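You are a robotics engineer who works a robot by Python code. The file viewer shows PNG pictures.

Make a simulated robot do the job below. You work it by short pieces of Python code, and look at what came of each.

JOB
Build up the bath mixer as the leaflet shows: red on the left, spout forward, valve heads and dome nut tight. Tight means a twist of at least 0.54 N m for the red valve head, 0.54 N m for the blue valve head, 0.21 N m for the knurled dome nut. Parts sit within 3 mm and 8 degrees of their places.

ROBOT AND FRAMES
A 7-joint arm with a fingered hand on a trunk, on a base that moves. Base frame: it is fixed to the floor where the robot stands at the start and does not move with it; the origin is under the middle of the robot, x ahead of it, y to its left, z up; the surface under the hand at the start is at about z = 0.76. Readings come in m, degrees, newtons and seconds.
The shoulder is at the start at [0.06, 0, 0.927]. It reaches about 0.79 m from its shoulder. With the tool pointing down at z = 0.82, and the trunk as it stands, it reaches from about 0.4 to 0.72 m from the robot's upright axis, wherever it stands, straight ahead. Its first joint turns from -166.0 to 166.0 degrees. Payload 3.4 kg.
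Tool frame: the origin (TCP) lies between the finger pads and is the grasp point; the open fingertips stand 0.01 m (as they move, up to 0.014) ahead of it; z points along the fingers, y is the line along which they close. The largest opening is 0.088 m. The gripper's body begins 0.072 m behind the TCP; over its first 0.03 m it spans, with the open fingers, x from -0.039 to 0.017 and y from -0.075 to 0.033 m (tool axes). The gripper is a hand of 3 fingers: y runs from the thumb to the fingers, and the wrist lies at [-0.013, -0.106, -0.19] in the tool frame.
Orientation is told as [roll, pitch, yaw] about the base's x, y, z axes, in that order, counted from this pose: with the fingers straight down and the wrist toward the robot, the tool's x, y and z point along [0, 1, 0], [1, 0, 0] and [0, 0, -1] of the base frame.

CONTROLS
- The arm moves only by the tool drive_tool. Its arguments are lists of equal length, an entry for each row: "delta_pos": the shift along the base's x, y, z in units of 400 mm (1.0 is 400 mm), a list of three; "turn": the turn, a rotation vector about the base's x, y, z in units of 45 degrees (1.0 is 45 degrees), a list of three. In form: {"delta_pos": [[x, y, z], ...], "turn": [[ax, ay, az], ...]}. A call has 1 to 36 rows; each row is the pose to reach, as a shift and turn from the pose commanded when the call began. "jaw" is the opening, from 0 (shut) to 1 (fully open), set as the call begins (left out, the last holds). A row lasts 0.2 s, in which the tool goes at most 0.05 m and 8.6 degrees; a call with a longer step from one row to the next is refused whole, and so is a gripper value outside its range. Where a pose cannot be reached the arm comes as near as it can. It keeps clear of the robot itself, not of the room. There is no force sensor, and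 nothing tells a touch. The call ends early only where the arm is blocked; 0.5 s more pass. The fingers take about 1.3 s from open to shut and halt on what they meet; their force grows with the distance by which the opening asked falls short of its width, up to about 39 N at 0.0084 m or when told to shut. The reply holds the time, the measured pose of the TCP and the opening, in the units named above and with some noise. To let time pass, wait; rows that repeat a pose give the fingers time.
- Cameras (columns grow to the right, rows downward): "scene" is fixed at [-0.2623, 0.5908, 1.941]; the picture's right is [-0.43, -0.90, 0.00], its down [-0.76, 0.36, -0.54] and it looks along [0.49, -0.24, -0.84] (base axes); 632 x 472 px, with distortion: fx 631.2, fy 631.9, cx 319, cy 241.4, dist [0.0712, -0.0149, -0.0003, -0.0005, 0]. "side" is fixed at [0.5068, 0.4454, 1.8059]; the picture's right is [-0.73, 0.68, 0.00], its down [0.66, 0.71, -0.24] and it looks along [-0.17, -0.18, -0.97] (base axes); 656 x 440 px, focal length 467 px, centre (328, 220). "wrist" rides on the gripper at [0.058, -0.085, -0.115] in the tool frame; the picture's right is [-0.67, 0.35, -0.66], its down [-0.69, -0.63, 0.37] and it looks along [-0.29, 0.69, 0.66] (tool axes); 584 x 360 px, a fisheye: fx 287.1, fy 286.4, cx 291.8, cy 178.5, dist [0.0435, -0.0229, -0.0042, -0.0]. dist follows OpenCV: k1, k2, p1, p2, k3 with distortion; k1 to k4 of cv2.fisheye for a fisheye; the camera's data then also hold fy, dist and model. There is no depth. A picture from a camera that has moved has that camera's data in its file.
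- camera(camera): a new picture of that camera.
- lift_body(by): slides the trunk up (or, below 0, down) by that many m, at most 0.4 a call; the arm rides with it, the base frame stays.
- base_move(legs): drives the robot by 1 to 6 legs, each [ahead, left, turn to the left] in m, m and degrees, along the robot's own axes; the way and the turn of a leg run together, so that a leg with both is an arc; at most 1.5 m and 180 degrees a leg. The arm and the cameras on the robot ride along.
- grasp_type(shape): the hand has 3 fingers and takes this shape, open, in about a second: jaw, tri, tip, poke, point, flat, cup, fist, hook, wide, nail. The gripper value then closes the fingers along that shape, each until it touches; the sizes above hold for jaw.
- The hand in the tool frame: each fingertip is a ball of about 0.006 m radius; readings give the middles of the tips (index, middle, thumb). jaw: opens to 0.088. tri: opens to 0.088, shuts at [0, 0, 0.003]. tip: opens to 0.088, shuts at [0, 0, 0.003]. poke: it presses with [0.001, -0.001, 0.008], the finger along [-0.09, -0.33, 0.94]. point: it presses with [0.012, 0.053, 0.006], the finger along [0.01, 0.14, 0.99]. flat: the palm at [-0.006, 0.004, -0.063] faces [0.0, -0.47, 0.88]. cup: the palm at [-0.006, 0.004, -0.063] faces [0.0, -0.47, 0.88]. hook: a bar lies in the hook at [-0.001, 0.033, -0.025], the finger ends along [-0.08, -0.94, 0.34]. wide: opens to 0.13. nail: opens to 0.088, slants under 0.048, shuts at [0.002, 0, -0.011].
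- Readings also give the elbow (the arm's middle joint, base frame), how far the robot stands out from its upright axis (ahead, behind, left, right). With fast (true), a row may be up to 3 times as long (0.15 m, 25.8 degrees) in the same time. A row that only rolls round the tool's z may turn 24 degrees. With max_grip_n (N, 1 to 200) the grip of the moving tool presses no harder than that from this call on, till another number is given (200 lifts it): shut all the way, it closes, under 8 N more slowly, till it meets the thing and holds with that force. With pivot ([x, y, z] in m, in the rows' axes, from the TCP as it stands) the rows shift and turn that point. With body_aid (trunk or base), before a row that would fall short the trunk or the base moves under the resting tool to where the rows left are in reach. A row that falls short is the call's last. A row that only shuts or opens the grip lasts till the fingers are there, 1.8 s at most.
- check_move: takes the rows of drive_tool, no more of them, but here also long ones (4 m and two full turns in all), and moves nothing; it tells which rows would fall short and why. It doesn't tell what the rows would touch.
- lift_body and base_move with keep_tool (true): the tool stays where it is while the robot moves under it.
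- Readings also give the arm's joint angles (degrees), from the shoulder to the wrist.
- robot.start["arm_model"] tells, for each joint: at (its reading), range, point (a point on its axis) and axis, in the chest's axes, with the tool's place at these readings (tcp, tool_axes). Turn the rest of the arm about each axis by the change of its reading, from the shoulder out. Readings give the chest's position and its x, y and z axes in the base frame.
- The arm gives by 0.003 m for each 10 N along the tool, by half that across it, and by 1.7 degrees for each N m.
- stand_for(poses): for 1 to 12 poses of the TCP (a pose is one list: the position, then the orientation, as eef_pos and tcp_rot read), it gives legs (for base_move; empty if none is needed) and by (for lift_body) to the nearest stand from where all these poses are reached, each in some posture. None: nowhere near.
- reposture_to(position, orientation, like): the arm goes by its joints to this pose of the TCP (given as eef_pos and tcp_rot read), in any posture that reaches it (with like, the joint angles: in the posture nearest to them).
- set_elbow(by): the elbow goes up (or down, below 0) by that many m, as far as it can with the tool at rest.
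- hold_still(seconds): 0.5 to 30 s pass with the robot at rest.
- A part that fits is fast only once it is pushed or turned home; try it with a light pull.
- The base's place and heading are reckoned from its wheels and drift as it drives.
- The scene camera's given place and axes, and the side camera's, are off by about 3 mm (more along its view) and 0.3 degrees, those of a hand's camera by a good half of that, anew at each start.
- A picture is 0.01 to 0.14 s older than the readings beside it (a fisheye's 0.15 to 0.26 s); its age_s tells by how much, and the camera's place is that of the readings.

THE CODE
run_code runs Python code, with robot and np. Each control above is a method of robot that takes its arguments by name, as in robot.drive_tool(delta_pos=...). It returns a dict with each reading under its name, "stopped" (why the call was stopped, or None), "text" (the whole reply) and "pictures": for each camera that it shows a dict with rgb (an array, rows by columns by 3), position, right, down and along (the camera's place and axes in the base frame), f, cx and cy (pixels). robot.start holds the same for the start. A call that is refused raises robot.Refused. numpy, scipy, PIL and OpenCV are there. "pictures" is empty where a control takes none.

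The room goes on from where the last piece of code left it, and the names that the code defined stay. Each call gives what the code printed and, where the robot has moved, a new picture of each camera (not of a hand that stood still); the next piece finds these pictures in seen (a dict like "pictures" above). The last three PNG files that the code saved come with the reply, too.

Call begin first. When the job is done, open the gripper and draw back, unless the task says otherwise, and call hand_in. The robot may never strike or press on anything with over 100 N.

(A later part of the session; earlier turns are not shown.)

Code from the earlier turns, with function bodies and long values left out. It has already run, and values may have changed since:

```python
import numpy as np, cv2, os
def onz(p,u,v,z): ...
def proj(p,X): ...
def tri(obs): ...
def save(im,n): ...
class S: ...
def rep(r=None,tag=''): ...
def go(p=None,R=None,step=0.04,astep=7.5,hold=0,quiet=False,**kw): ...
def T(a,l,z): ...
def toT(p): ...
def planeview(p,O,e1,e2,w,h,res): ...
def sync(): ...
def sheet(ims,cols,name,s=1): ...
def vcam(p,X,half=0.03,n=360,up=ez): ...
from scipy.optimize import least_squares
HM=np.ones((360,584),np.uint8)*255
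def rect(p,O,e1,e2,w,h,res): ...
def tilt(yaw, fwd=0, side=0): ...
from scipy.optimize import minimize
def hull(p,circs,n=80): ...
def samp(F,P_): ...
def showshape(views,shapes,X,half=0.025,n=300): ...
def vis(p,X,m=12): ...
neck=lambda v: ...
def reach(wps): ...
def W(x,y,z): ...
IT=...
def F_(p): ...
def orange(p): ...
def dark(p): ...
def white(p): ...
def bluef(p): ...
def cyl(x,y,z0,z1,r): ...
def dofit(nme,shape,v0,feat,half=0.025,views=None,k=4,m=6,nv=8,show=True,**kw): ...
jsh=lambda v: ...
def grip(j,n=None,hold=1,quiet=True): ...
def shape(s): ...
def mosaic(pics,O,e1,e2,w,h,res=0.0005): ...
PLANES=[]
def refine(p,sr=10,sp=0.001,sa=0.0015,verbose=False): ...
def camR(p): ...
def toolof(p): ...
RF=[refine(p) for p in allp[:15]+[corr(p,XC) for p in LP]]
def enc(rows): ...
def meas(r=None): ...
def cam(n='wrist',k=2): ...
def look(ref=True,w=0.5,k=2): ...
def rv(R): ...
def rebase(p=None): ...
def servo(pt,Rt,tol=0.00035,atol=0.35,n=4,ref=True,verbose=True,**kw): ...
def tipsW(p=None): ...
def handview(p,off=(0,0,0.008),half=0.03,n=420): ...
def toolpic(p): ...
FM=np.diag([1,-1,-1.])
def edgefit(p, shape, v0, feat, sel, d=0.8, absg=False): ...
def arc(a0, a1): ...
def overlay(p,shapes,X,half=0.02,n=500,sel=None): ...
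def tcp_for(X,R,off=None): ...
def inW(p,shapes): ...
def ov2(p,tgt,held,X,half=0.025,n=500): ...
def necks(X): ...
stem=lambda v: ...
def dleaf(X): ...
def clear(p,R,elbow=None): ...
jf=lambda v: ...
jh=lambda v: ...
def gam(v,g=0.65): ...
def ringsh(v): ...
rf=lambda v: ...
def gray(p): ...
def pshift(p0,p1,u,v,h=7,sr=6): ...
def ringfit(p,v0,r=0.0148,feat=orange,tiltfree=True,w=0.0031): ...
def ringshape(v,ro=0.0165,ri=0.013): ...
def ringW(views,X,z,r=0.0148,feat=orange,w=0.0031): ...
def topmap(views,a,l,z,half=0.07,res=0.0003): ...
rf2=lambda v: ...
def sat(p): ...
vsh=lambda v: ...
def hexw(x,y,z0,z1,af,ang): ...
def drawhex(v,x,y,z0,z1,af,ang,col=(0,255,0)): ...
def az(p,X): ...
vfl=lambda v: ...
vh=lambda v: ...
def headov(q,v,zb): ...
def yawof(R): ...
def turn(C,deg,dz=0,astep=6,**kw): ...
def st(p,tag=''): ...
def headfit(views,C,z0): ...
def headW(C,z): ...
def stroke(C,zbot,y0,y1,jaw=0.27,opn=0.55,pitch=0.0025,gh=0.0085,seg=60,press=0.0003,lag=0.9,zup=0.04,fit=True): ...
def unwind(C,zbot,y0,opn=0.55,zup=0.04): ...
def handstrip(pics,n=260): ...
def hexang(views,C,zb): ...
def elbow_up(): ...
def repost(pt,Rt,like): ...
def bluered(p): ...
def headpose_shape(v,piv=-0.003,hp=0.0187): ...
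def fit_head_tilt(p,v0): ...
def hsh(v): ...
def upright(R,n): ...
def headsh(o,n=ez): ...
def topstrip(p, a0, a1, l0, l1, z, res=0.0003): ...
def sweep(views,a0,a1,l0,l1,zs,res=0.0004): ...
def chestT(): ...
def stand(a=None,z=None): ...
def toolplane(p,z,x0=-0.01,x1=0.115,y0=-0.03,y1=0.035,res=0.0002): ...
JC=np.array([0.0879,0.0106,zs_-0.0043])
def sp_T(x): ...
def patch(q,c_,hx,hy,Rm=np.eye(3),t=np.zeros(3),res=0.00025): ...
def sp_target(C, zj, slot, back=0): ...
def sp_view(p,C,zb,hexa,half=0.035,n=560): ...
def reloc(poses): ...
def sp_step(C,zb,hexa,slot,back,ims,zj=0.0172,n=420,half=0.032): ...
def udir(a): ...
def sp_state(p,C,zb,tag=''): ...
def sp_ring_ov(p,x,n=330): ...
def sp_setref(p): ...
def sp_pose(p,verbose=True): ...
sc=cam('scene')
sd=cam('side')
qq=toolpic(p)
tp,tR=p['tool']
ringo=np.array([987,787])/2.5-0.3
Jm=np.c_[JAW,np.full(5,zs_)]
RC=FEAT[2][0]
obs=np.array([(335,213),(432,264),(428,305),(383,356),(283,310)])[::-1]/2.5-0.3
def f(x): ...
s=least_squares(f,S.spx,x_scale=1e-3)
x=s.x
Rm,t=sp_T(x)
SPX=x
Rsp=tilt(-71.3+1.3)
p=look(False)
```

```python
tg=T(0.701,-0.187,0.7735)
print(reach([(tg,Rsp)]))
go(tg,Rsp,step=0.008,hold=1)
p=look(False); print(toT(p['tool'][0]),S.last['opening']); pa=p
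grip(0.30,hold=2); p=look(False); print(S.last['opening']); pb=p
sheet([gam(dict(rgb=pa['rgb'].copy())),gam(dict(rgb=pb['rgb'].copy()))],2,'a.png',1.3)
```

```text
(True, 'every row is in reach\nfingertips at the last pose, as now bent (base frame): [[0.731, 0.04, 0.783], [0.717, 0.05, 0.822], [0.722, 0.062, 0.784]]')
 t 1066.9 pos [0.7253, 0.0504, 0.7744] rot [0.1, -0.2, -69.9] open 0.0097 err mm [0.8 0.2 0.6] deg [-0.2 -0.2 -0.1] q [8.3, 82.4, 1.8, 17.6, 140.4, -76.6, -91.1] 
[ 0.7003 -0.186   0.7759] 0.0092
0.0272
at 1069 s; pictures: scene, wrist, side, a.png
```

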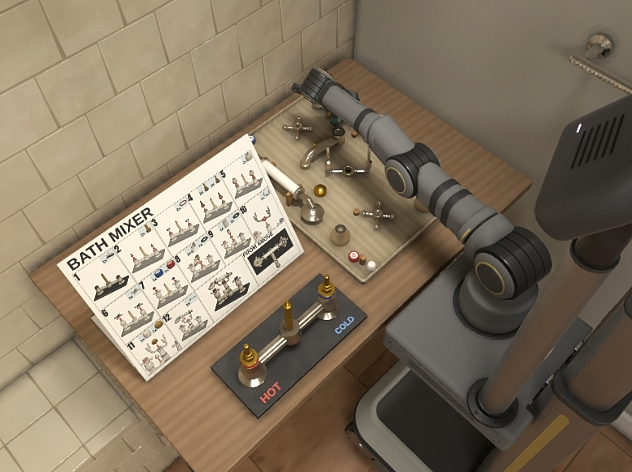

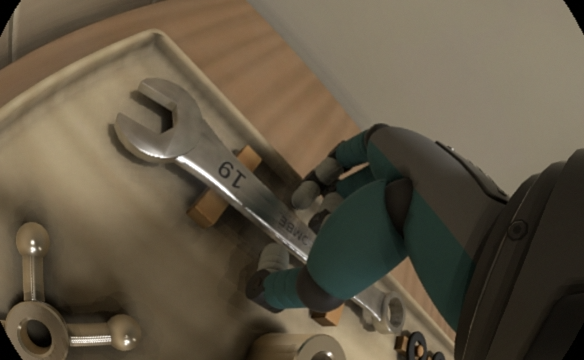

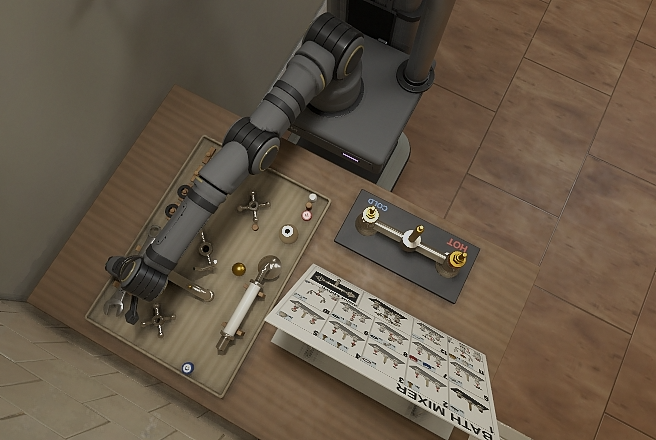

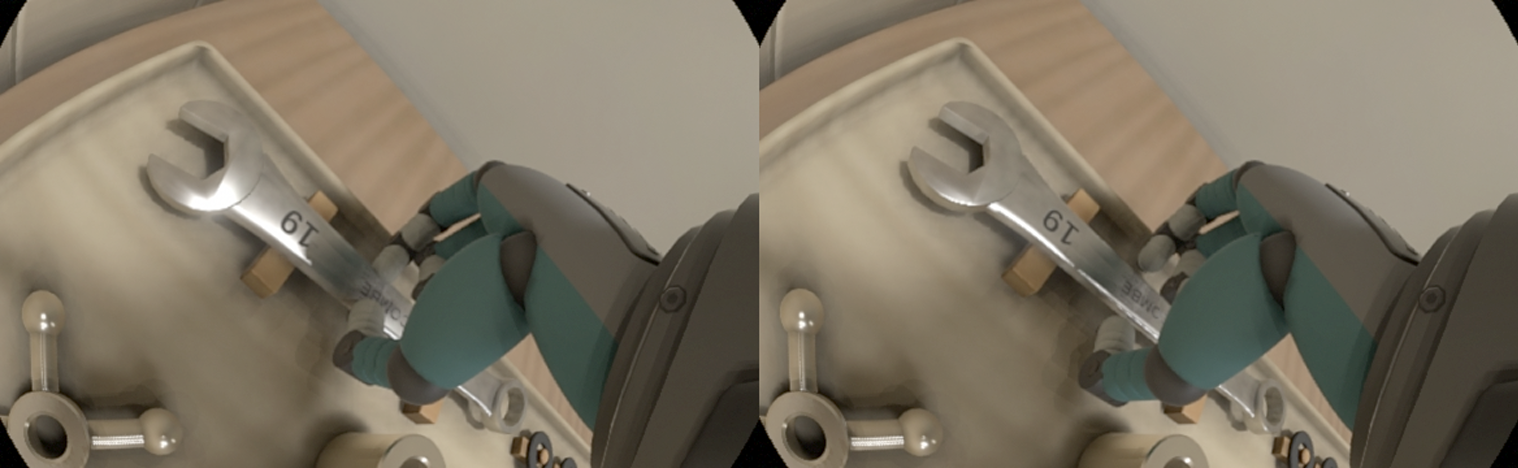

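```python
go(S.p+[0,0,0.025],step=0.008,quiet=True); p=look(False); save(cv2.resize(p['rgb'],None,fx=1.5,fy=1.5),'a.png')
go(T(0.67,-0.17,0.88),step=0.02)
grip(0.5,200)
go(T(0.60,-0.10,0.98),tilt(-30))
print(S.last['text'])
```

```text
t 1072.8 pos [0.6878, 0.0551, 0.8789] rot [-0.1, -0.2, -69.9] open 0.0272 err mm [-1.9 -1.1 -1.4] deg [-0.2  0.  -0.1] q [7.6, 54.2, 1.8, 50.6, 139.9, -73.8, -86.8] 
 t 1075.6 pos [0.6012, 0.1024, 0.9791] rot [-0.2, -0.1, -29.8] open 0.0432 err mm [ 0.4  2.5 -1.2] deg [-0.2  0.   0. ] q [14.2, 14.9, 12.2, 93.9, 141.6, -50.2, -115.0] 
time_s: 1075.6
eef_pos: [0.6012, 0.1024, 0.9791]
tcp_rot: [-0.2, -0.1, -29.8]
opening: 0.0432
shape: nail
fingertips: [[-0.0004, 0.0278, -0.0101], [-0.0069, -0.0042, -0.0398], [-0.0003, -0.0289, -0.0114]]
joint angles: [14.2, 14.9, 12.2, 93.9, 141.6, -50.2, -115.0]
elbow: [0.2119, 0.0539, 1.2355]
joints allow a turn about the tool's z of: [80.0, -30.0]
trunk travel left (down, up): [-0.465, 0.125]
robot x, y, heading: [0.0557, 0.0202, 19.1]
stands out: [0.587, 0.275, 0.281, 0.281]
chest position: [0.0549, 0.0183, 0.9918]
chest axes: [[0.9465, 0.3227, 0.0002], [-0.3227, 0.9465, -0.0005], [-0.0004, 0.0004, 1.0]]
at 1076 s; pictures: scene, wrist, side, a.png
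```

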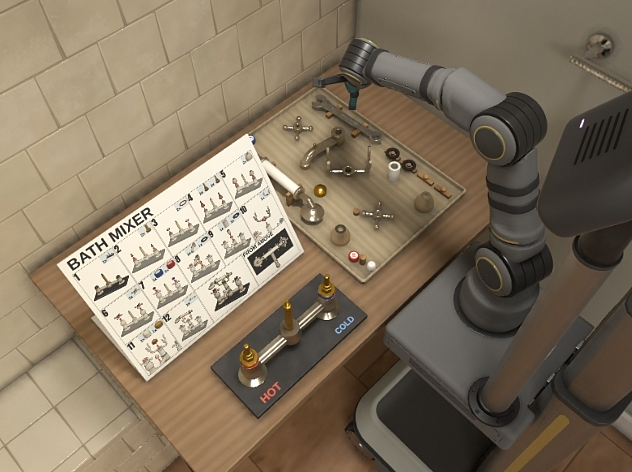

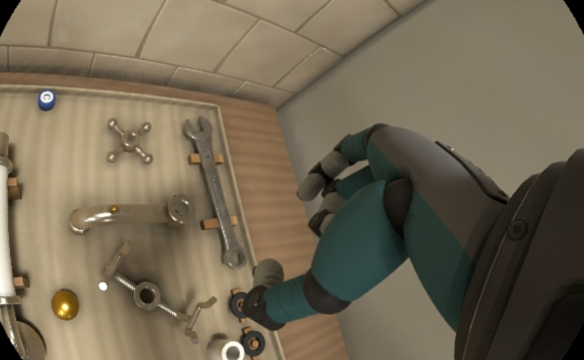

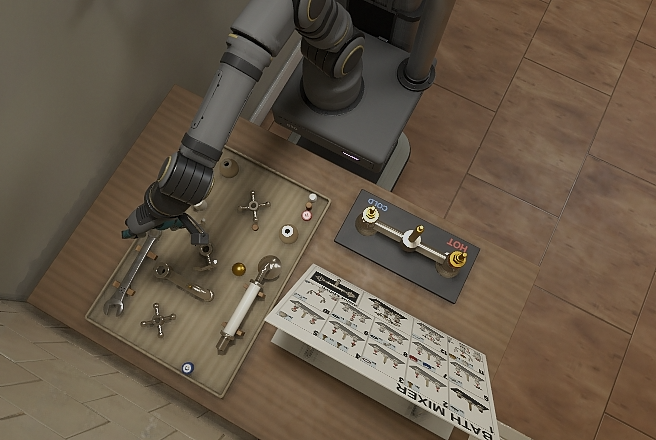

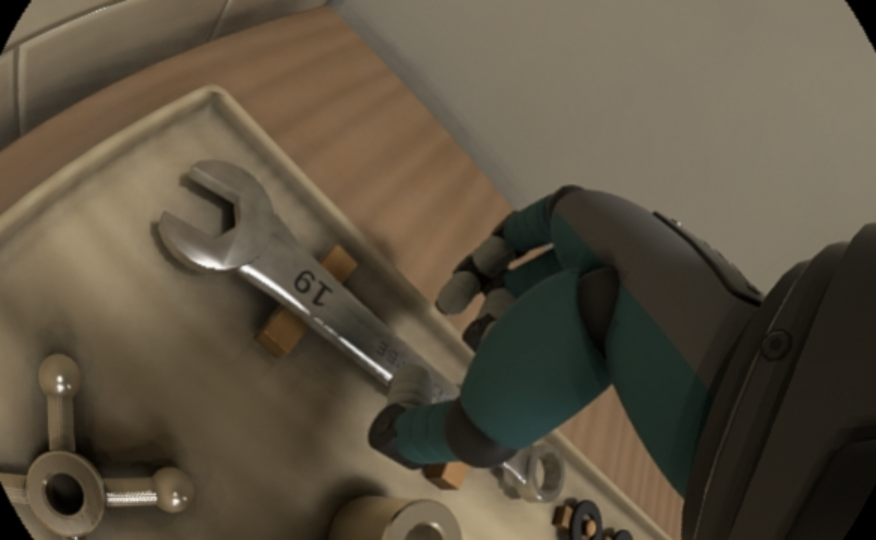

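```python
stand(None,1.036)
go(T(0.58,-0.08,1.15),tilt(-20))
repost(T(0.58,-0.08,1.15),tilt(10),[10,0,0,90,0,55,0])
import os; print([f for f in os.listdir('.') if f.endswith('.png')]); print(os.getcwd())
print([(pl[3],pl[4],pl[5].shape) for pl in PLANES])
```

```text
chest [0.0563 0.0009 1.0343]
 t 1078.0 pos [0.5751, 0.1152, 1.1492] rot [0.4, 0.1, -19.8] open 0.0432 err mm [-0.3  2.9 -1.1] deg [ 0.4 -0.   0. ] q [15.2, 6.8, 12.8, 80.4, 155.6, -63.5, -139.0] 
 t 1081.4 pos [0.5754, 0.1112, 1.1498] rot [-0.1, -0.2, 10.2] open 0.0433 err mm [-0.  -1.1 -0.5] deg [-0.1 -0.2  0. ] q [19.2, 4.8, 7.5, 82.8, 1.7, 55.4, -3.9] 
[0.1675, 0.0407, 1.2916]
['a.png', 'c.png', 'b.png']
/workdir/runs/start0
[(0.42, 0.3, (600, 840)), (0.33, 0.06, (120, 660))]
at 1081 s; pictures: scene, wrist, side
```

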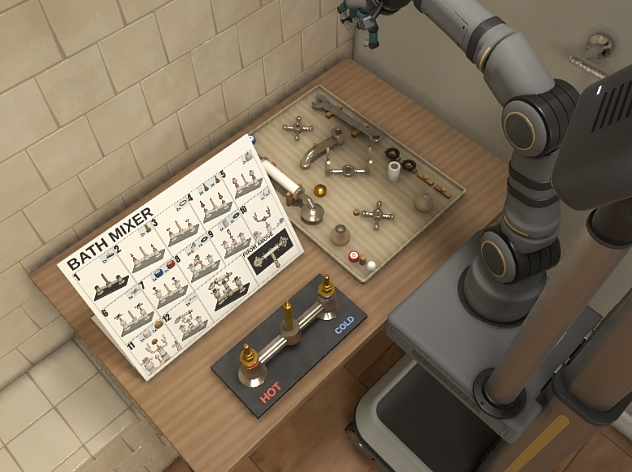

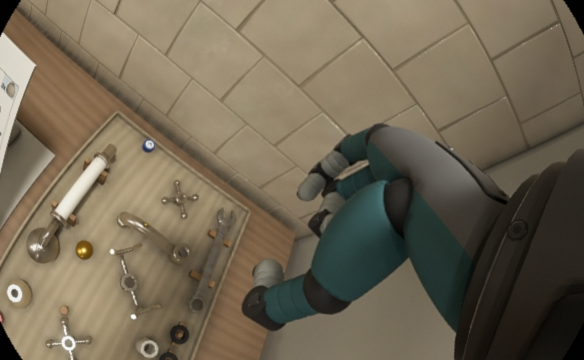

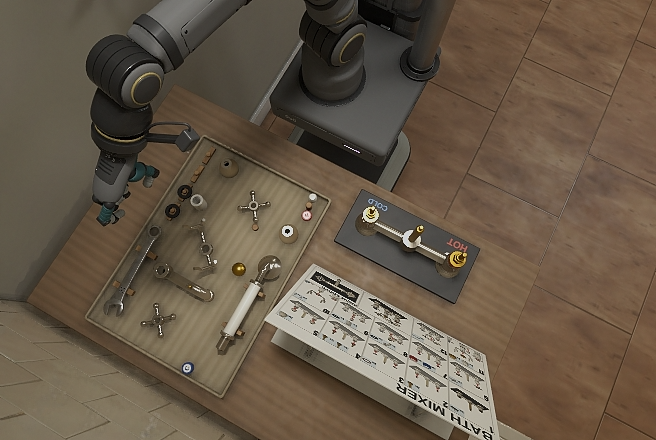

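```python
stand(None,0.927)
shape('tri')
reloc([(T(0.52,0.04,0.98),tilt(55)),(T(0.47,0.15,1.0),tilt(40))])
LV=[look()]
for w in [(T(0.46,0.27,0.98),tilt(35,25)),(T(0.46,0.40,0.98),tilt(45,25))]:
    print(clear(*w),reach([w])[0])
```

```text
chest [ 0.0574 -0.0007  0.9276]
65 0.033 [3.3 0.1 0.6] [ 0.05  0.01 -0.07]
119 0.027 [ 1.3 -0.5 -0.4] [ 0.07 -0.02 -0.07]
G [ 0.      0.     -0.2278] g [ 0.0013 -0.0002 -0.0002] chest T [ 0.0592 -0.0008  0.9278]
{'cam': np.float64(0.263), 'wrist': np.float64(0.291), 'body': np.float64(0.193), 'fore': np.float64(0.301), 'tips': np.float64(0.101)} True
{'cam': np.float64(0.264), 'wrist': np.float64(0.279), 'body': np.float64(0.187), 'fore': np.float64(0.289), 'tips': np.float64(0.104)} True
at 1089 s; pictures: scene, wrist, side
```

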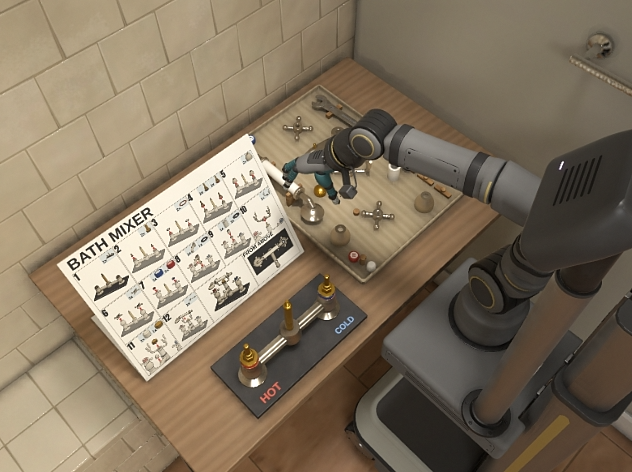

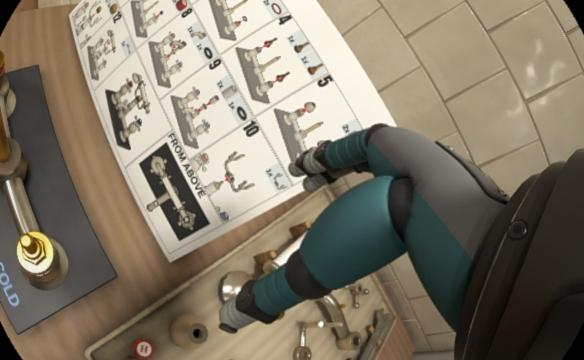

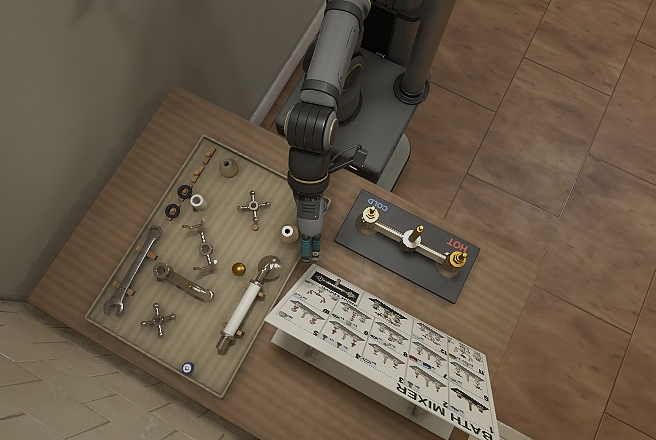

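```python
allp=[]
for k,v in list(globals().items()):
    if isinstance(v,list) and v and all(isinstance(i,dict) and i.get('model')=='fisheye' and 'position' in i for i in v):
        print(k,len(v),end='; '); allp+=[i for i in v if not any(i is j for j in allp)]
O,e1,e2,w,h=PLANES[0][:5]
def cmosaic(pics,O,e1,e2,w,h,res=0.0003):
    n=np.cross(e1,e2); A=0;Wt=1e-30
    for p in pics:
        a=planeview(p,O,e1,e2,w,h,res).astype(np.float32); _,m=rect(p,O,e1,e2,w,h,res)
        m=m[:a.shape[0],:a.shape[1]]
        if (m>0).sum()<2000: continue
        I,J=np.mgrid[:a.shape[0],:a.shape[1]]; d=O+(J*res)[...,None]*e1+(I*res)[...,None]*e2-p['position']; Dd=np.linalg.norm(d,axis=2)
        wv=(np.abs(d@n)/Dd**2/4)**14*np.clip(cv2.distanceTransform((m>0).astype(np.uint8),cv2.DIST_L2,3)/40,0,1)**3
        a=a/np.percentile(a[m>0],85,axis=0)*235; A=A+a*wv[...,None]; Wt=Wt+wv
    return np.clip(A/Wt[...,None],0,255).astype(np.uint8)
print(len(allp))
good=[p for p in allp if p.get('nlm',0)>25]
print(len(good))
```

```text
LP 4; MV 9; vs 3; pics 4; TV 6; CP 19; vw 8; SV 35; allp 80; RF 19; raw 19; RV 4; VV 5; HV 3; PV 6; LV 1; 122
28
at 1089 s; pictures: none, as the robot has not moved
```

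```python
M=cmosaic(RF if 'nlm' in RF[0] else good,O,e1,e2,w,h,0.00025)
print(M.shape)
save(M[int(M.shape[0]*0.14):,:],'a.png')
```

```text
(1200, 1680, 3)
at 1089 s; pictures: a.png
```

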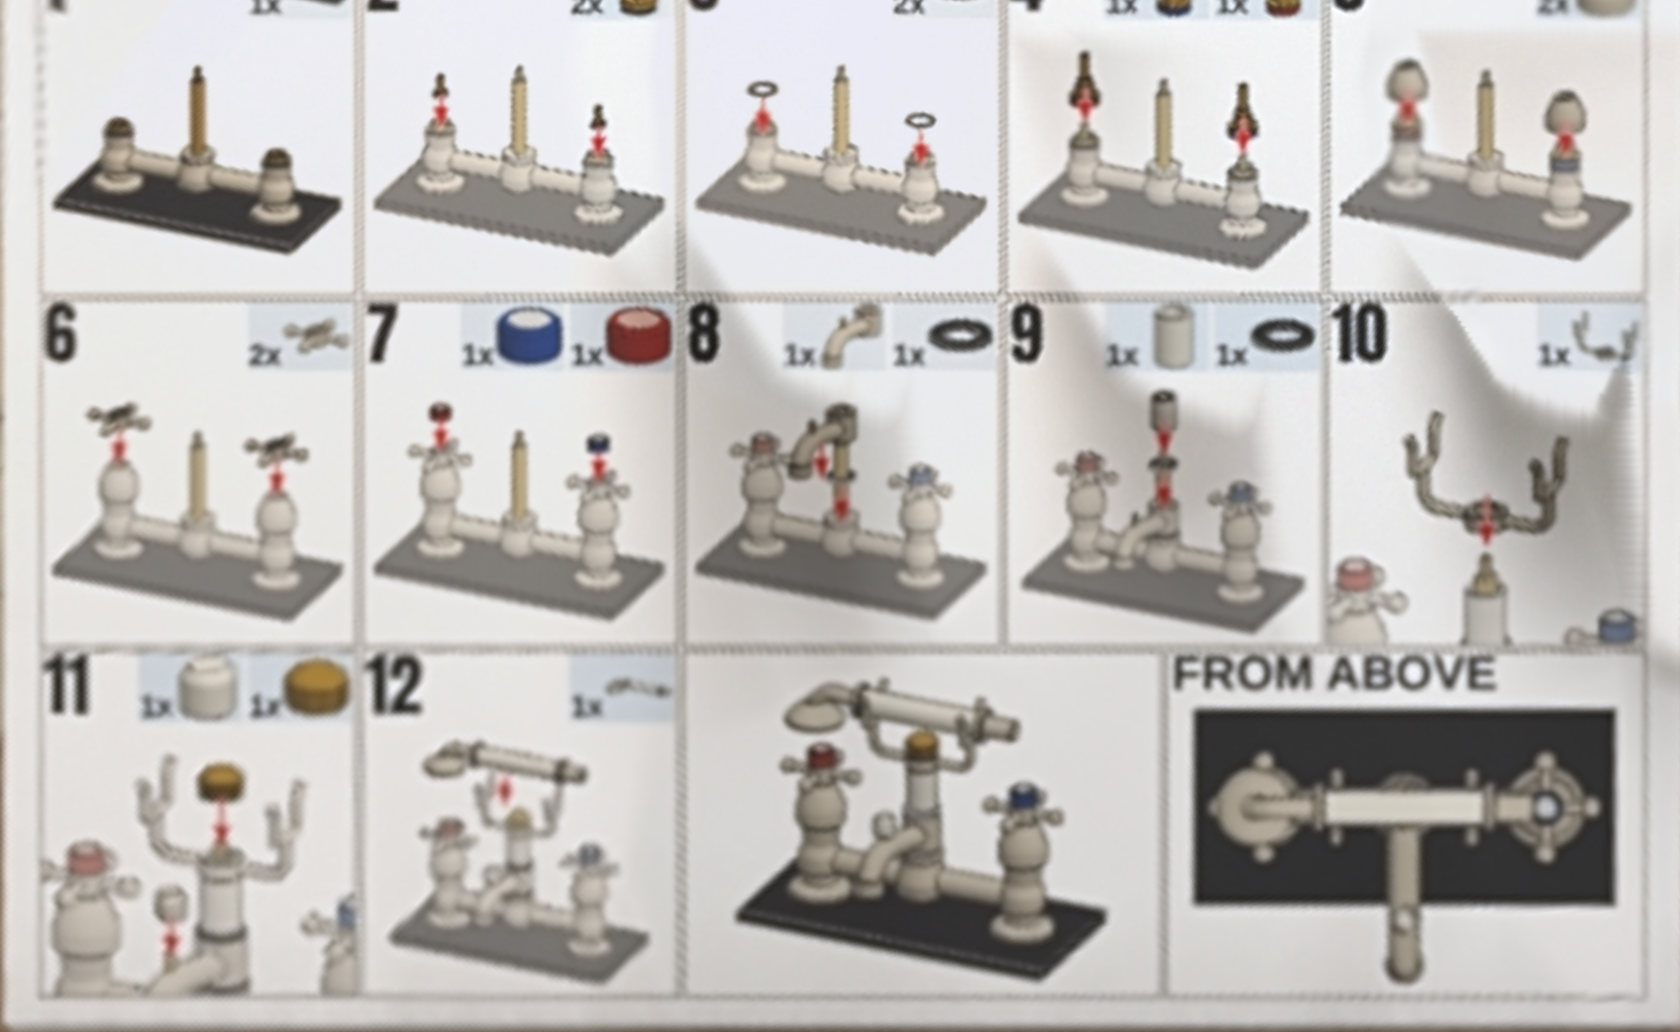

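```python
print({k:toT(v).round(4).tolist() for k,v in IT.items()})
V1=[]
for w in [(T(0.50,0.06,0.90),tilt(75)),(T(0.50,0.03,0.88),tilt(40)),(T(0.49,0.0,0.88),tilt(0))]:
    print(clear(*w),reach([w])[0])
```

```text
{'j1': [0.3661, -0.0469, 0.775], 'j2': [0.7105, -0.0053, 0.775], 'ring1': [0.4513, -0.1149, 0.765], 'ring2': [0.4399, -0.1914, 0.775], 'bw1': [0.4883, -0.1863, 0.775], 'bw2': [0.5403, -0.1873, 0.775], 'vr': [0.7561, 0.0048, 0.79], 'vb': [0.8128, 0.0984, 0.79], 's1': [0.4617, 0.0728, 0.785], 's2': [0.3931, -0.1299, 0.785], 'h1': [0.4445, -0.0311, 0.775], 'h2': [0.7658, -0.0861, 0.775], 'red': [0.406, 0.0887, 0.77], 'blue': [0.8165, 0.0272, 0.77], 'knob': [0.3612, 0.0783, 0.772], 'dome': [0.5845, 0.0148, 0.772], 'sleeve': [0.4961, -0.1402, 0.785], 'spout': [0.6682, -0.128, 0.785], 'cradle': [0.582, -0.0756, 0.772]}
{'cam': np.float64(0.213), 'wrist': np.float64(0.218), 'body': np.float64(0.135), 'fore': np.float64(0.228), 'tips': np.float64(0.048)} True
{'cam': np.float64(0.193), 'wrist': np.float64(0.232), 'body': np.float64(0.151), 'fore': np.float64(0.242), 'tips': np.float64(0.091)} True
{'cam': np.float64(0.159), 'wrist': np.float64(0.224), 'body': np.float64(0.164), 'fore': np.float64(0.234), 'tips': np.float64(0.157)} True
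at 1089 s; pictures: scene, wrist, side
```

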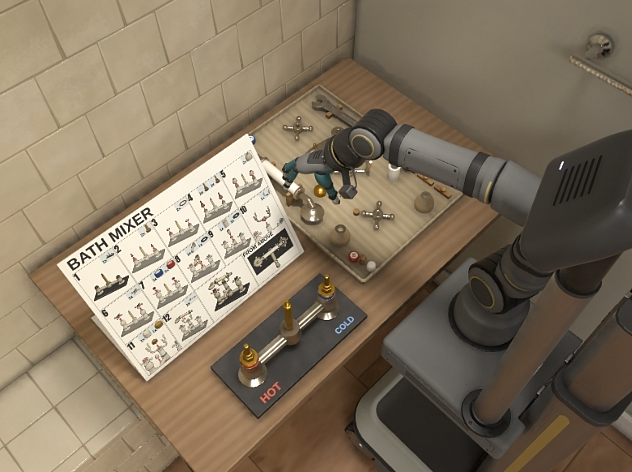

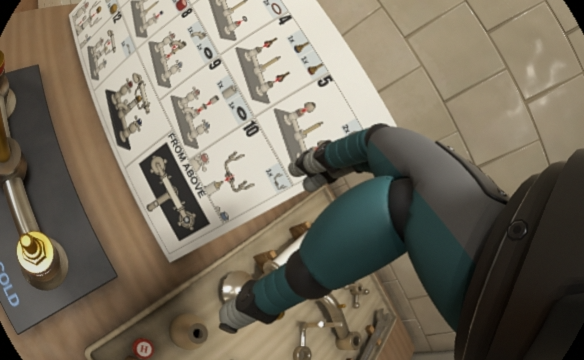

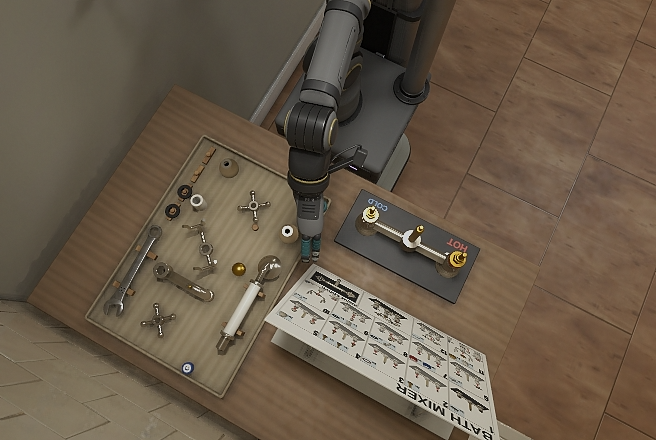

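```python
grip(0.65)
V1=[]
for w in [(T(0.462,0.073,0.86),tilt(95)),(T(0.462,0.073,0.845),tilt(60)),(T(0.462,0.073,0.845),tilt(15))]:
    print(clear(*w),reach([w])[0])
    go(*w,quiet=True); V1.append(look()); print(V1[-1]['nlm'],S.last['joint angles'])
sheet([gam(vcam(p,IT['s1'],0.035,480),0.7) for p in V1],3,'a.png')
```

```text
{'cam': np.float64(0.22), 'wrist': np.float64(0.203), 'body': np.float64(0.128), 'fore': np.float64(0.213), 'tips': np.float64(0.063)} True
80 [5.4, 3.4, -0.2, 119.1, 43.5, 60.0, -105.4]
{'cam': np.float64(0.206), 'wrist': np.float64(0.22), 'body': np.float64(0.134), 'fore': np.float64(0.23), 'tips': np.float64(0.043)} True
33 [4.0, -7.5, 2.8, 133.9, 47.4, 34.0, -78.0]
{'cam': np.float64(0.17), 'wrist': np.float64(0.215), 'body': np.float64(0.132), 'fore': np.float64(0.225), 'tips': np.float64(0.076)} True
7 [34.7, -19.7, 46.5, 139.4, 10.4, 19.2, 9.5]
at 1098 s; pictures: scene, wrist, side, a.png
```

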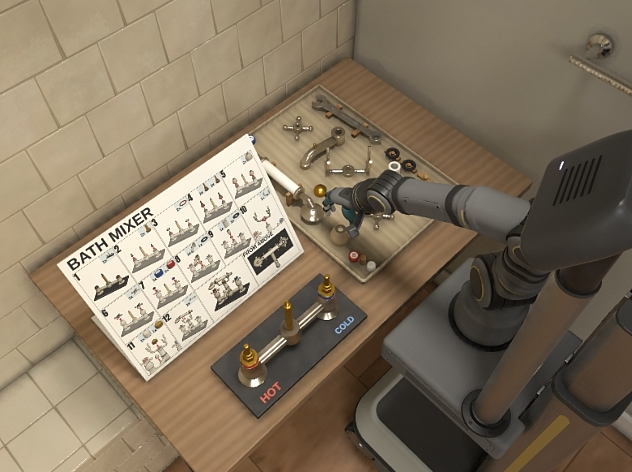

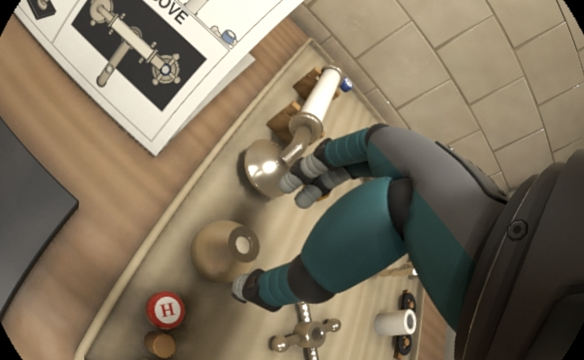

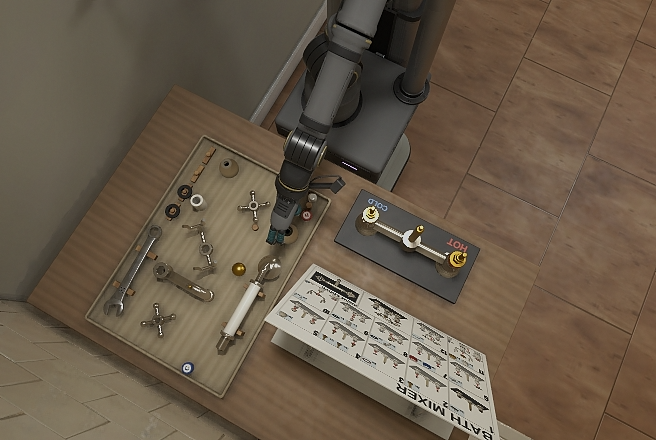

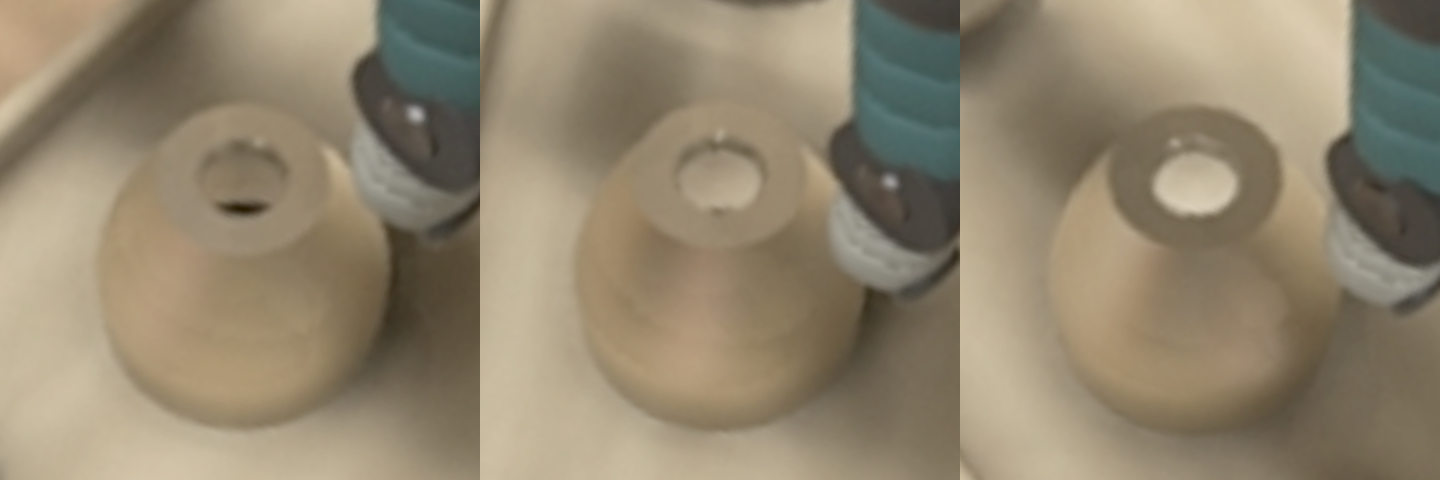

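```python
def logg(p): return np.log(cv2.GaussianBlur(p['rgb'].astype(np.float32),(0,0),0.5)+10)
def fit3(views,shape,v0,d=0.8,sel=None,prior=None):
    # outline fit on the size of the colour step across the outline
    Fs=[logg(p) for p in views]; v0=np.array(v0,float)
    def cost(v,d):
        s=[]
        for p,F in zip(views,Fs):
            for k,cs in enumerate(shape(v0+v*1e-3)):
                P_,N=hull(p,cs)
                g=np.sqrt(sum((samp(F[...,c],P_-N*d)-samp(F[...,c],P_+N*d))**2 for c in range(3)))
                g=np.tanh(g/0.5)
                if p.get('model')=='fisheye': g=g*(samp(p.get('mask',HM),P_)>128)
                if sel: g=g*sel(P_,N,k)
                s.append(g.mean())
        return -np.mean(s)+(0 if prior is None else 0.01*np.sum((v/np.array(prior))**2))
    v=np.zeros(len(v0))
    for dd in (2*d,d,d):
        v=minimize(cost,v,args=(dd,),method='Nelder-Mead',options=dict(initial_simplex=np.vstack([v,v+np.eye(len(v))*0.8]),xatol=0.02,fatol=1e-5,maxfev=2000)).x
    return v0+v*1e-3,-cost(v,d)
vv=[vcam(p,IT['s1'],0.035,480) for p in V1]
X0=tri([(vv[0],243,178),(vv[1],720-480,177),(vv[2],1196-960,176)]); print(X0)
X0=X0[0] if isinstance(X0,tuple) else X0
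def topring(v): return [[((v[0],v[1],v[2]),v[3])],[((v[0],v[1],v[2]),v[4])]]
HM0=HM.copy(); full=np.full_like(HM,255)
for p in V1: p['mask']=full
v,s=fit3(V1,topring,[X0[0],X0[1],X0[2],0.0115,0.006]); print(v*1000,toT(v[:3]),s); TR1=v
def bell(v,c=None): 
    x,y=v[:2]; return [[((x,y,0.765),v[2]),((x,y,0.777),v[3]),((x,y,0.789),v[4]),((x,y,TR1[2]),TR1[3])]]
v2,s=fit3(V1,bell,[v[0],v[1],0.020,0.021,0.018]); print(v2*1000,s)
sheet([gam(q,0.7) for q in showshape(V1,topring(v)+bell(v2),IT['s1'],0.035,480)],3,'a.png')
```

```text
(array([0.4146, 0.2174, 0.8009]), [0.25, 0.25, 0.01])
[414.635  217.4993 801.3785  11.9471   6.0809] [0.4625 0.0731 0.8014] 0.48549995
[414.7136 217.4419  18.756   22.4588  18.276 ] 0.38114592
at 1098 s; pictures: a.png
```

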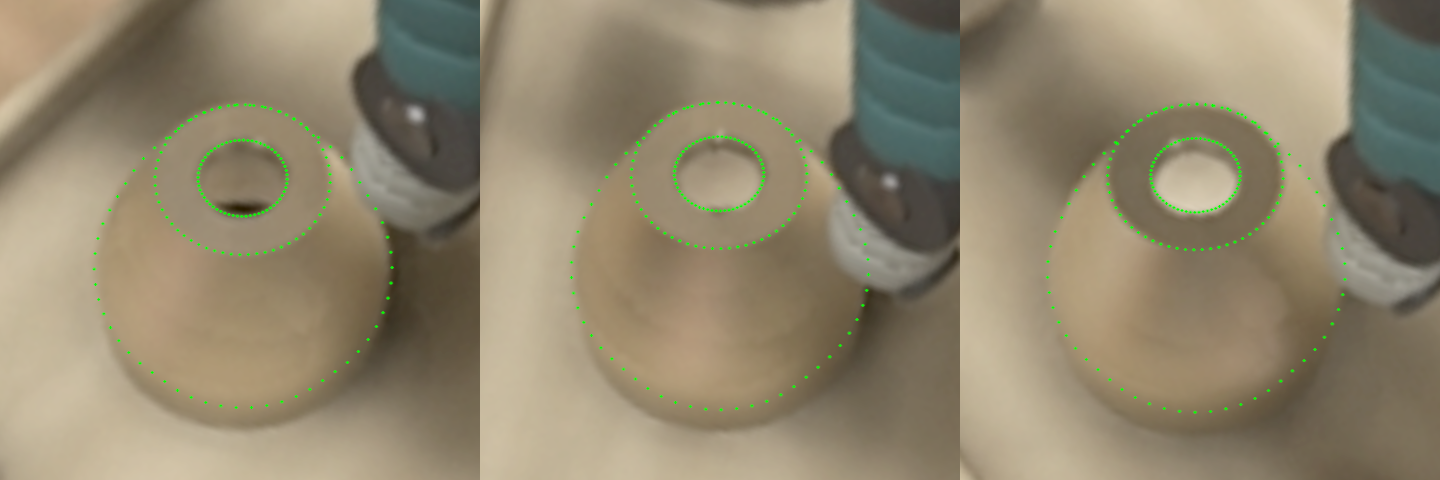

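```python
v2,s=fit3(V1,bell,[v[0],v[1],0.022,0.0215,0.0175]); print(v2*1000,s)
X=np.array([v[0],v[1],0.783])
lowv=sorted([p for p in allp if vis(p,X,15)],key=lambda p:(p['position']-X)[2]/np.linalg.norm(p['position']-X))[:3]
print([np.degrees(np.arcsin((p['position']-X)[2]/np.linalg.norm(p['position']-X))).round(0) for p in lowv])
sheet([gam(q,0.7) for q in showshape(V1,bell(v2),X,0.035,400)]+[gam(vcam(p,X,0.035,400),0.7) for p in lowv],3,'a.png')
# leaflet icon of the shroud
save(cv2.resize(cmosaic(RF,O+0.335*e1+0.02*e2,e1,e2,0.085,0.09,0.00012),None,fx=1,fy=1),'b.png')
```

```text
[414.6331 217.5698  22.4531  22.1898  18.4044] 0.4491079
[np.float64(28.0), np.float64(28.0), np.float64(28.0)]
at 1098 s; pictures: a.png, b.png
```

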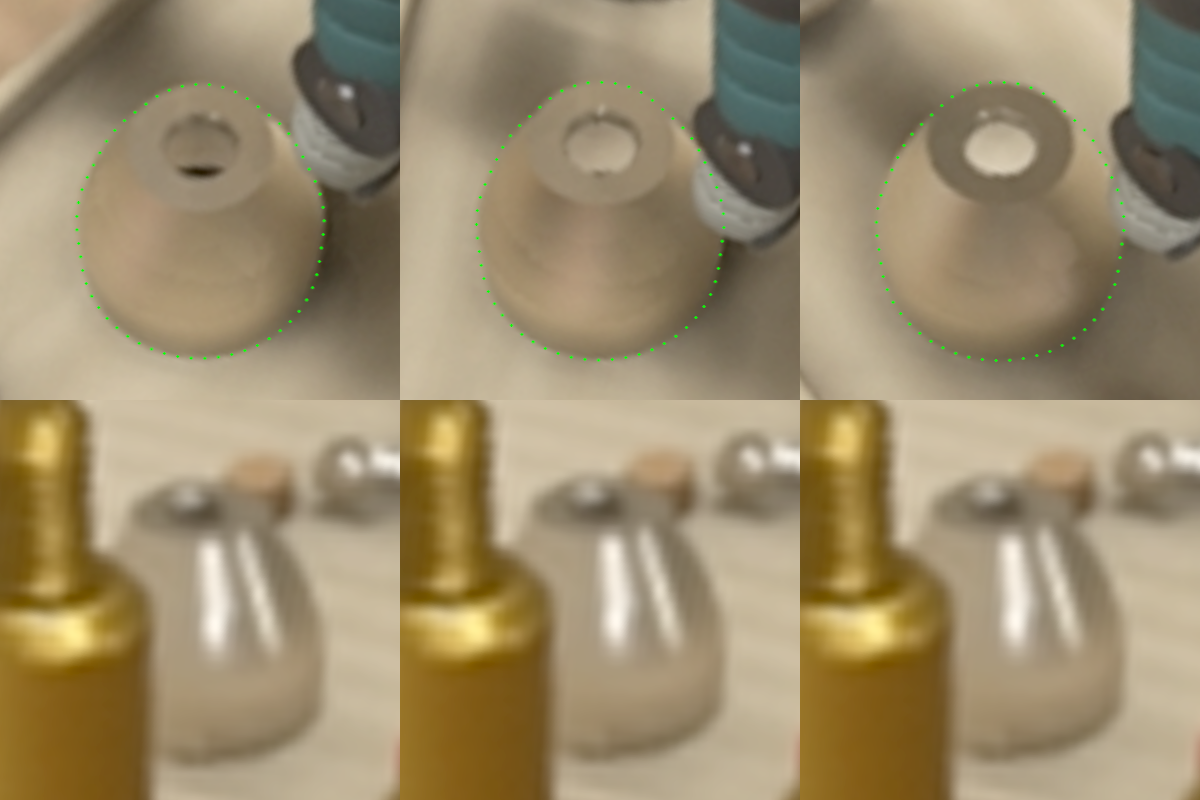

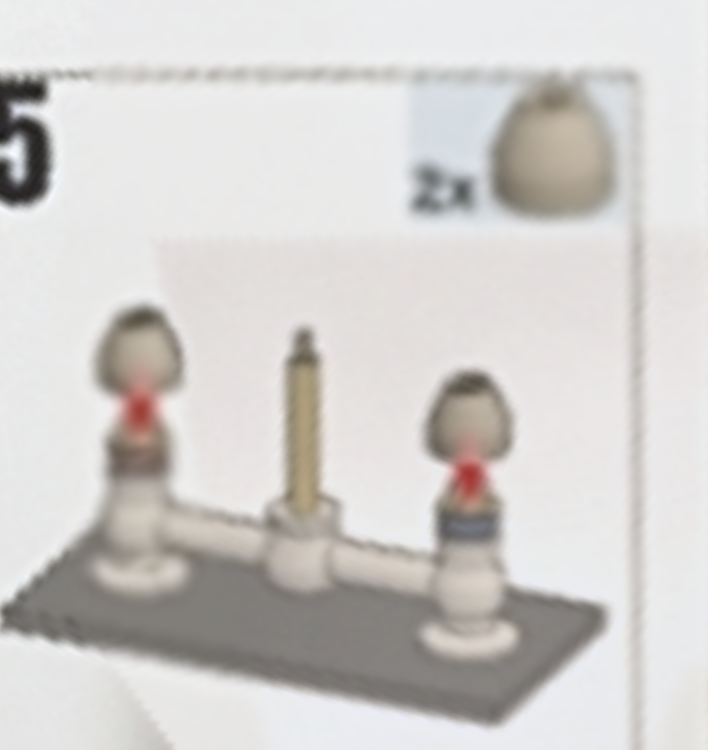

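```python
S1=np.array([v[0],v[1],0.765]); SH=0.0363
def goto_pick(X,z,yaw,up=0.045,ref=True,off=(0.0003,0.0003,0)):
    R=tilt(yaw); g=np.array([X[0],X[1],z])-R@np.array(off)
    go(g+[0,0,up],R,quiet=True,step=0.025)
    p=servo(g+[0,0,0.012],R,n=2,step=0.012,verbose=True,tol=0.0005,ref=ref); rebase(p)
    go(g,R,quiet=True,step=0.006); p=look(ref); print('at pick',((p['tool'][0]-g)*1000).round(2),S.last['joint angles']); return p
p=goto_pick(S1,0.7758,60,up=0.06)
grip(0.38,14,hold=2); p=look(); print(S.last['opening'],S.last['fingertips'],((p['tool'][0]-S.p)*1000).round(2))
sheet([gam(handview(p,(0,0,-0.005),0.045,600),0.7)],1,'a.png')
```

```text
servo [ 2.58 -0.13  1.5 ] [ 0.27 -0.02  0.24] 10
 servo [ 0.92 -0.43  0.11] [-0.32 -0.16 -0.13] 12
at pick [0.27 0.15 0.05] [-3.9, 3.9, -5.5, 136.9, 68.0, 26.6, -102.3]
0.0364 [[0.0077, 0.0235, 0.0027], [-0.0076, 0.0246, 0.0034], [-0.0003, -0.0265, 0.0016]] [ 0.28  0.2  -0.08]
at 1105 s; pictures: scene, wrist, side, a.png
```

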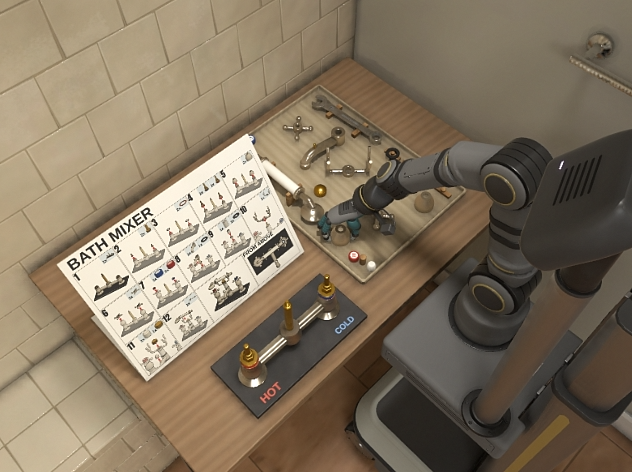

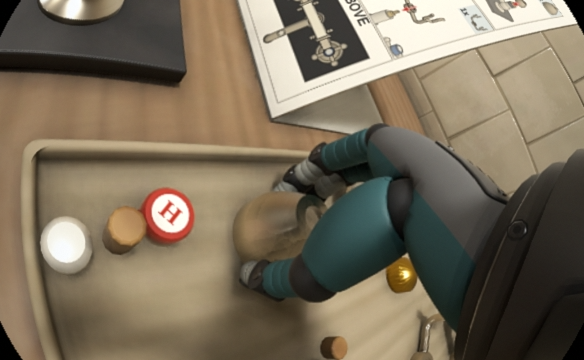

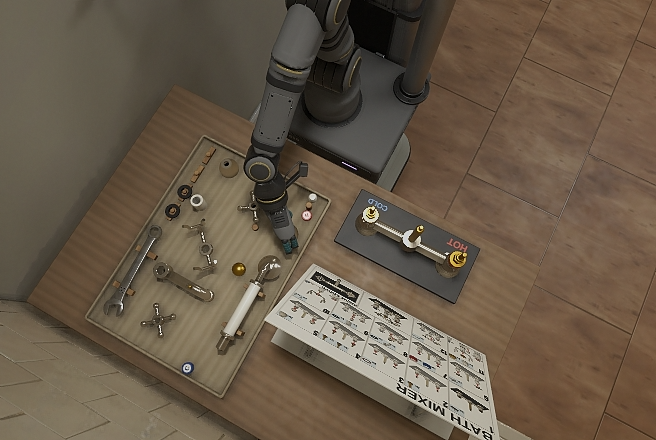

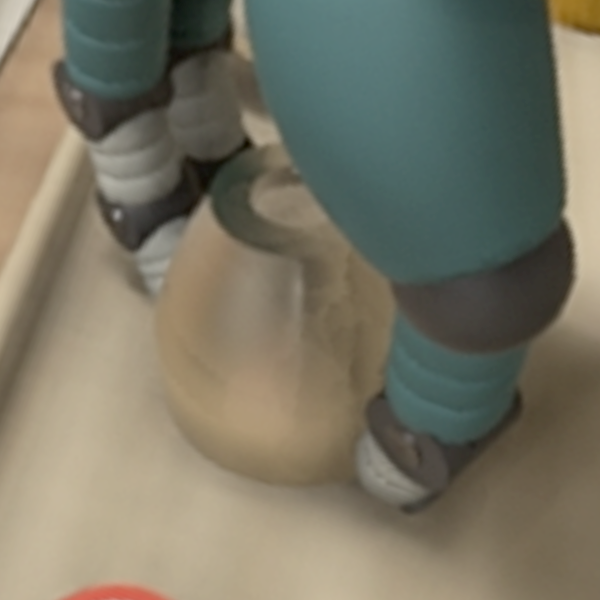

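```python
p0=S.pic
def bellH(v):
    n=np.array([v[3],v[4],0.02]); n/=np.linalg.norm(n); o=np.array(v[:3])
    return [[(o,0.0223,n),(o+0.012*n,0.0221,n),(o+0.024*n,0.0183,n),(o+SH*n,0.012,n)],[(o+SH*n,0.012,n)],[(o+SH*n,0.006,n)]]
go(S.p+[0,0,0.02],step=0.006,quiet=True); p1=look()
go(S.p+[0,0,0.06],step=0.02,quiet=True); p2=look(); print(S.last['opening'])
tp,tR=p0['tool']; o0=FM@tR.T@(S1-tp); print(o0*1000)
vh0=np.r_[o0,0,0]
sheet([gam(q,0.7) for q in showshape([toolpic(p) for p in (p0,p1,p2)],bellH(vh0),np.array([0,0,0.008]),0.035,500)],3,'a.png')
```

```text
0.0364
[  0.4115  -0.0394 -10.7261]
at 1109 s; pictures: scene, wrist, side, a.png
```

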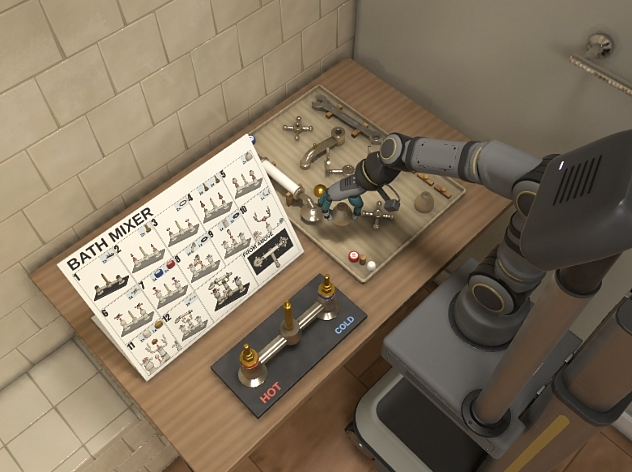

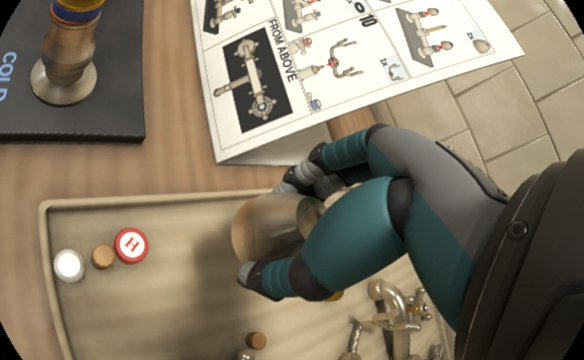

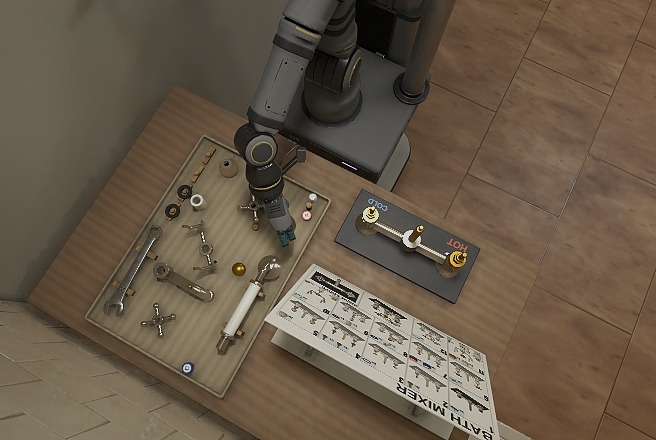

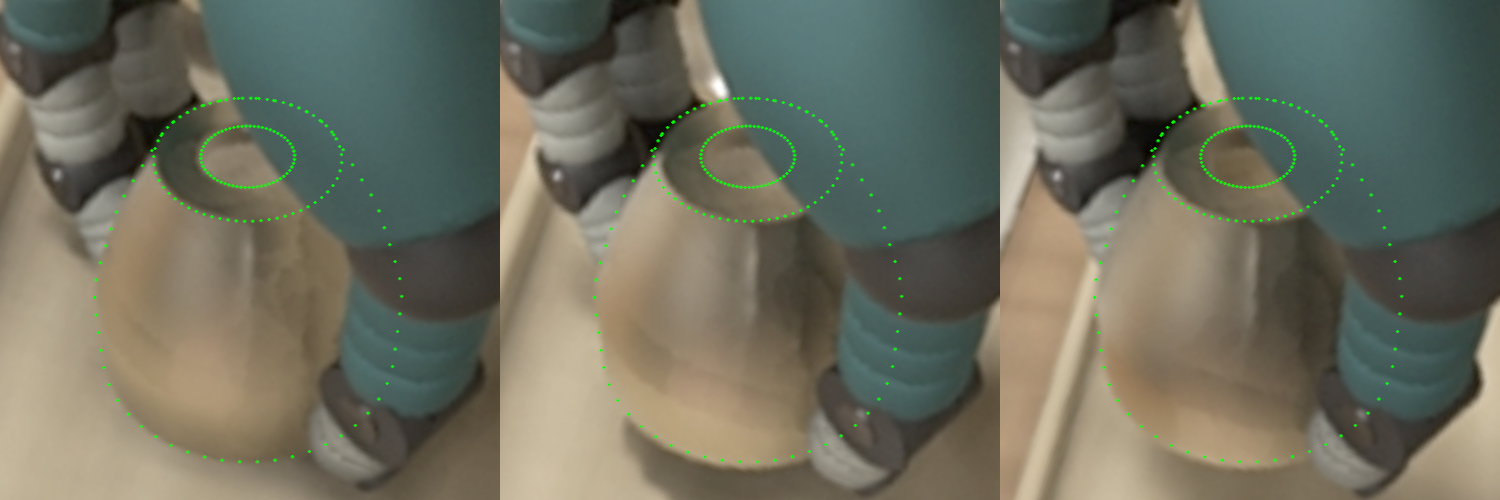

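```python
def fitH(p,shape,v0,sels,prior,X=(0,0,0.008),half=0.035,n=240,d=1.3):
    q=vcam(toolpic(p),np.array(X),half,n)
    sel=lambda P_,N,k:arc(*sels[k])(P_,N,k)
    v,s=fit3([q],shape,v0,d=d,sel=sel,prior=prior); return v,s
SELB=[(72,215),(65,250),(90,250)]
vh,s=fitH(p2,bellH,vh0,SELB,[1.5,1.5,2.5,3,3]); print((vh*1000).round(2),np.degrees(vh[3:]/0.02),s)
go(T(0.44,0.10,0.99),tilt(60),quiet=True)
for w in [(T(0.37,0.25,1.0),tilt(65)),(T(0.3581,0.42,0.99),tilt(75))]:
    print(clear(*w),reach([w])[0]); go(*w,quiet=True,step=0.03)
rep(); p=look()
vh,s=fitH(p,bellH,vh,SELB,[1.5,1.5,2.5,3,3]); print((vh*1000).round(2),np.degrees(vh[3:]/0.02),s)
sheet([gam(q,0.7) for q in showshape([toolpic(p2),toolpic(p)],bellH(vh),np.array([0,0,0.008]),0.035,500)],2,'a.png')
```

```text
[  0.83   0.61 -11.12  -0.55  -0.2 ] [-1.5752 -0.5594] 0.2513982735763942
{'cam': np.float64(0.343), 'wrist': np.float64(0.321), 'body': np.float64(0.248), 'fore': np.float64(0.331), 'tips': np.float64(0.186)} True
{'cam': np.float64(0.344), 'wrist': np.float64(0.313), 'body': np.float64(0.248), 'fore': np.float64(0.323), 'tips': np.float64(0.198)} True
 t 1113.9 pos [0.2033, 0.5139, 0.991] rot [-0.1, 0.2, 75.5] open 0.0357 err mm [2.1 0.2 0.8] deg [-0.2 -0.   0.3] q [-10.3, 11.8, 56.1, 89.3, -18.0, 48.1, 13.6] 
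[  0.46   0.45 -11.46  -0.08  -0.36] [-0.2351 -1.0415] 0.3121561193239061
at 1114 s; pictures: scene, wrist, side, a.png
```

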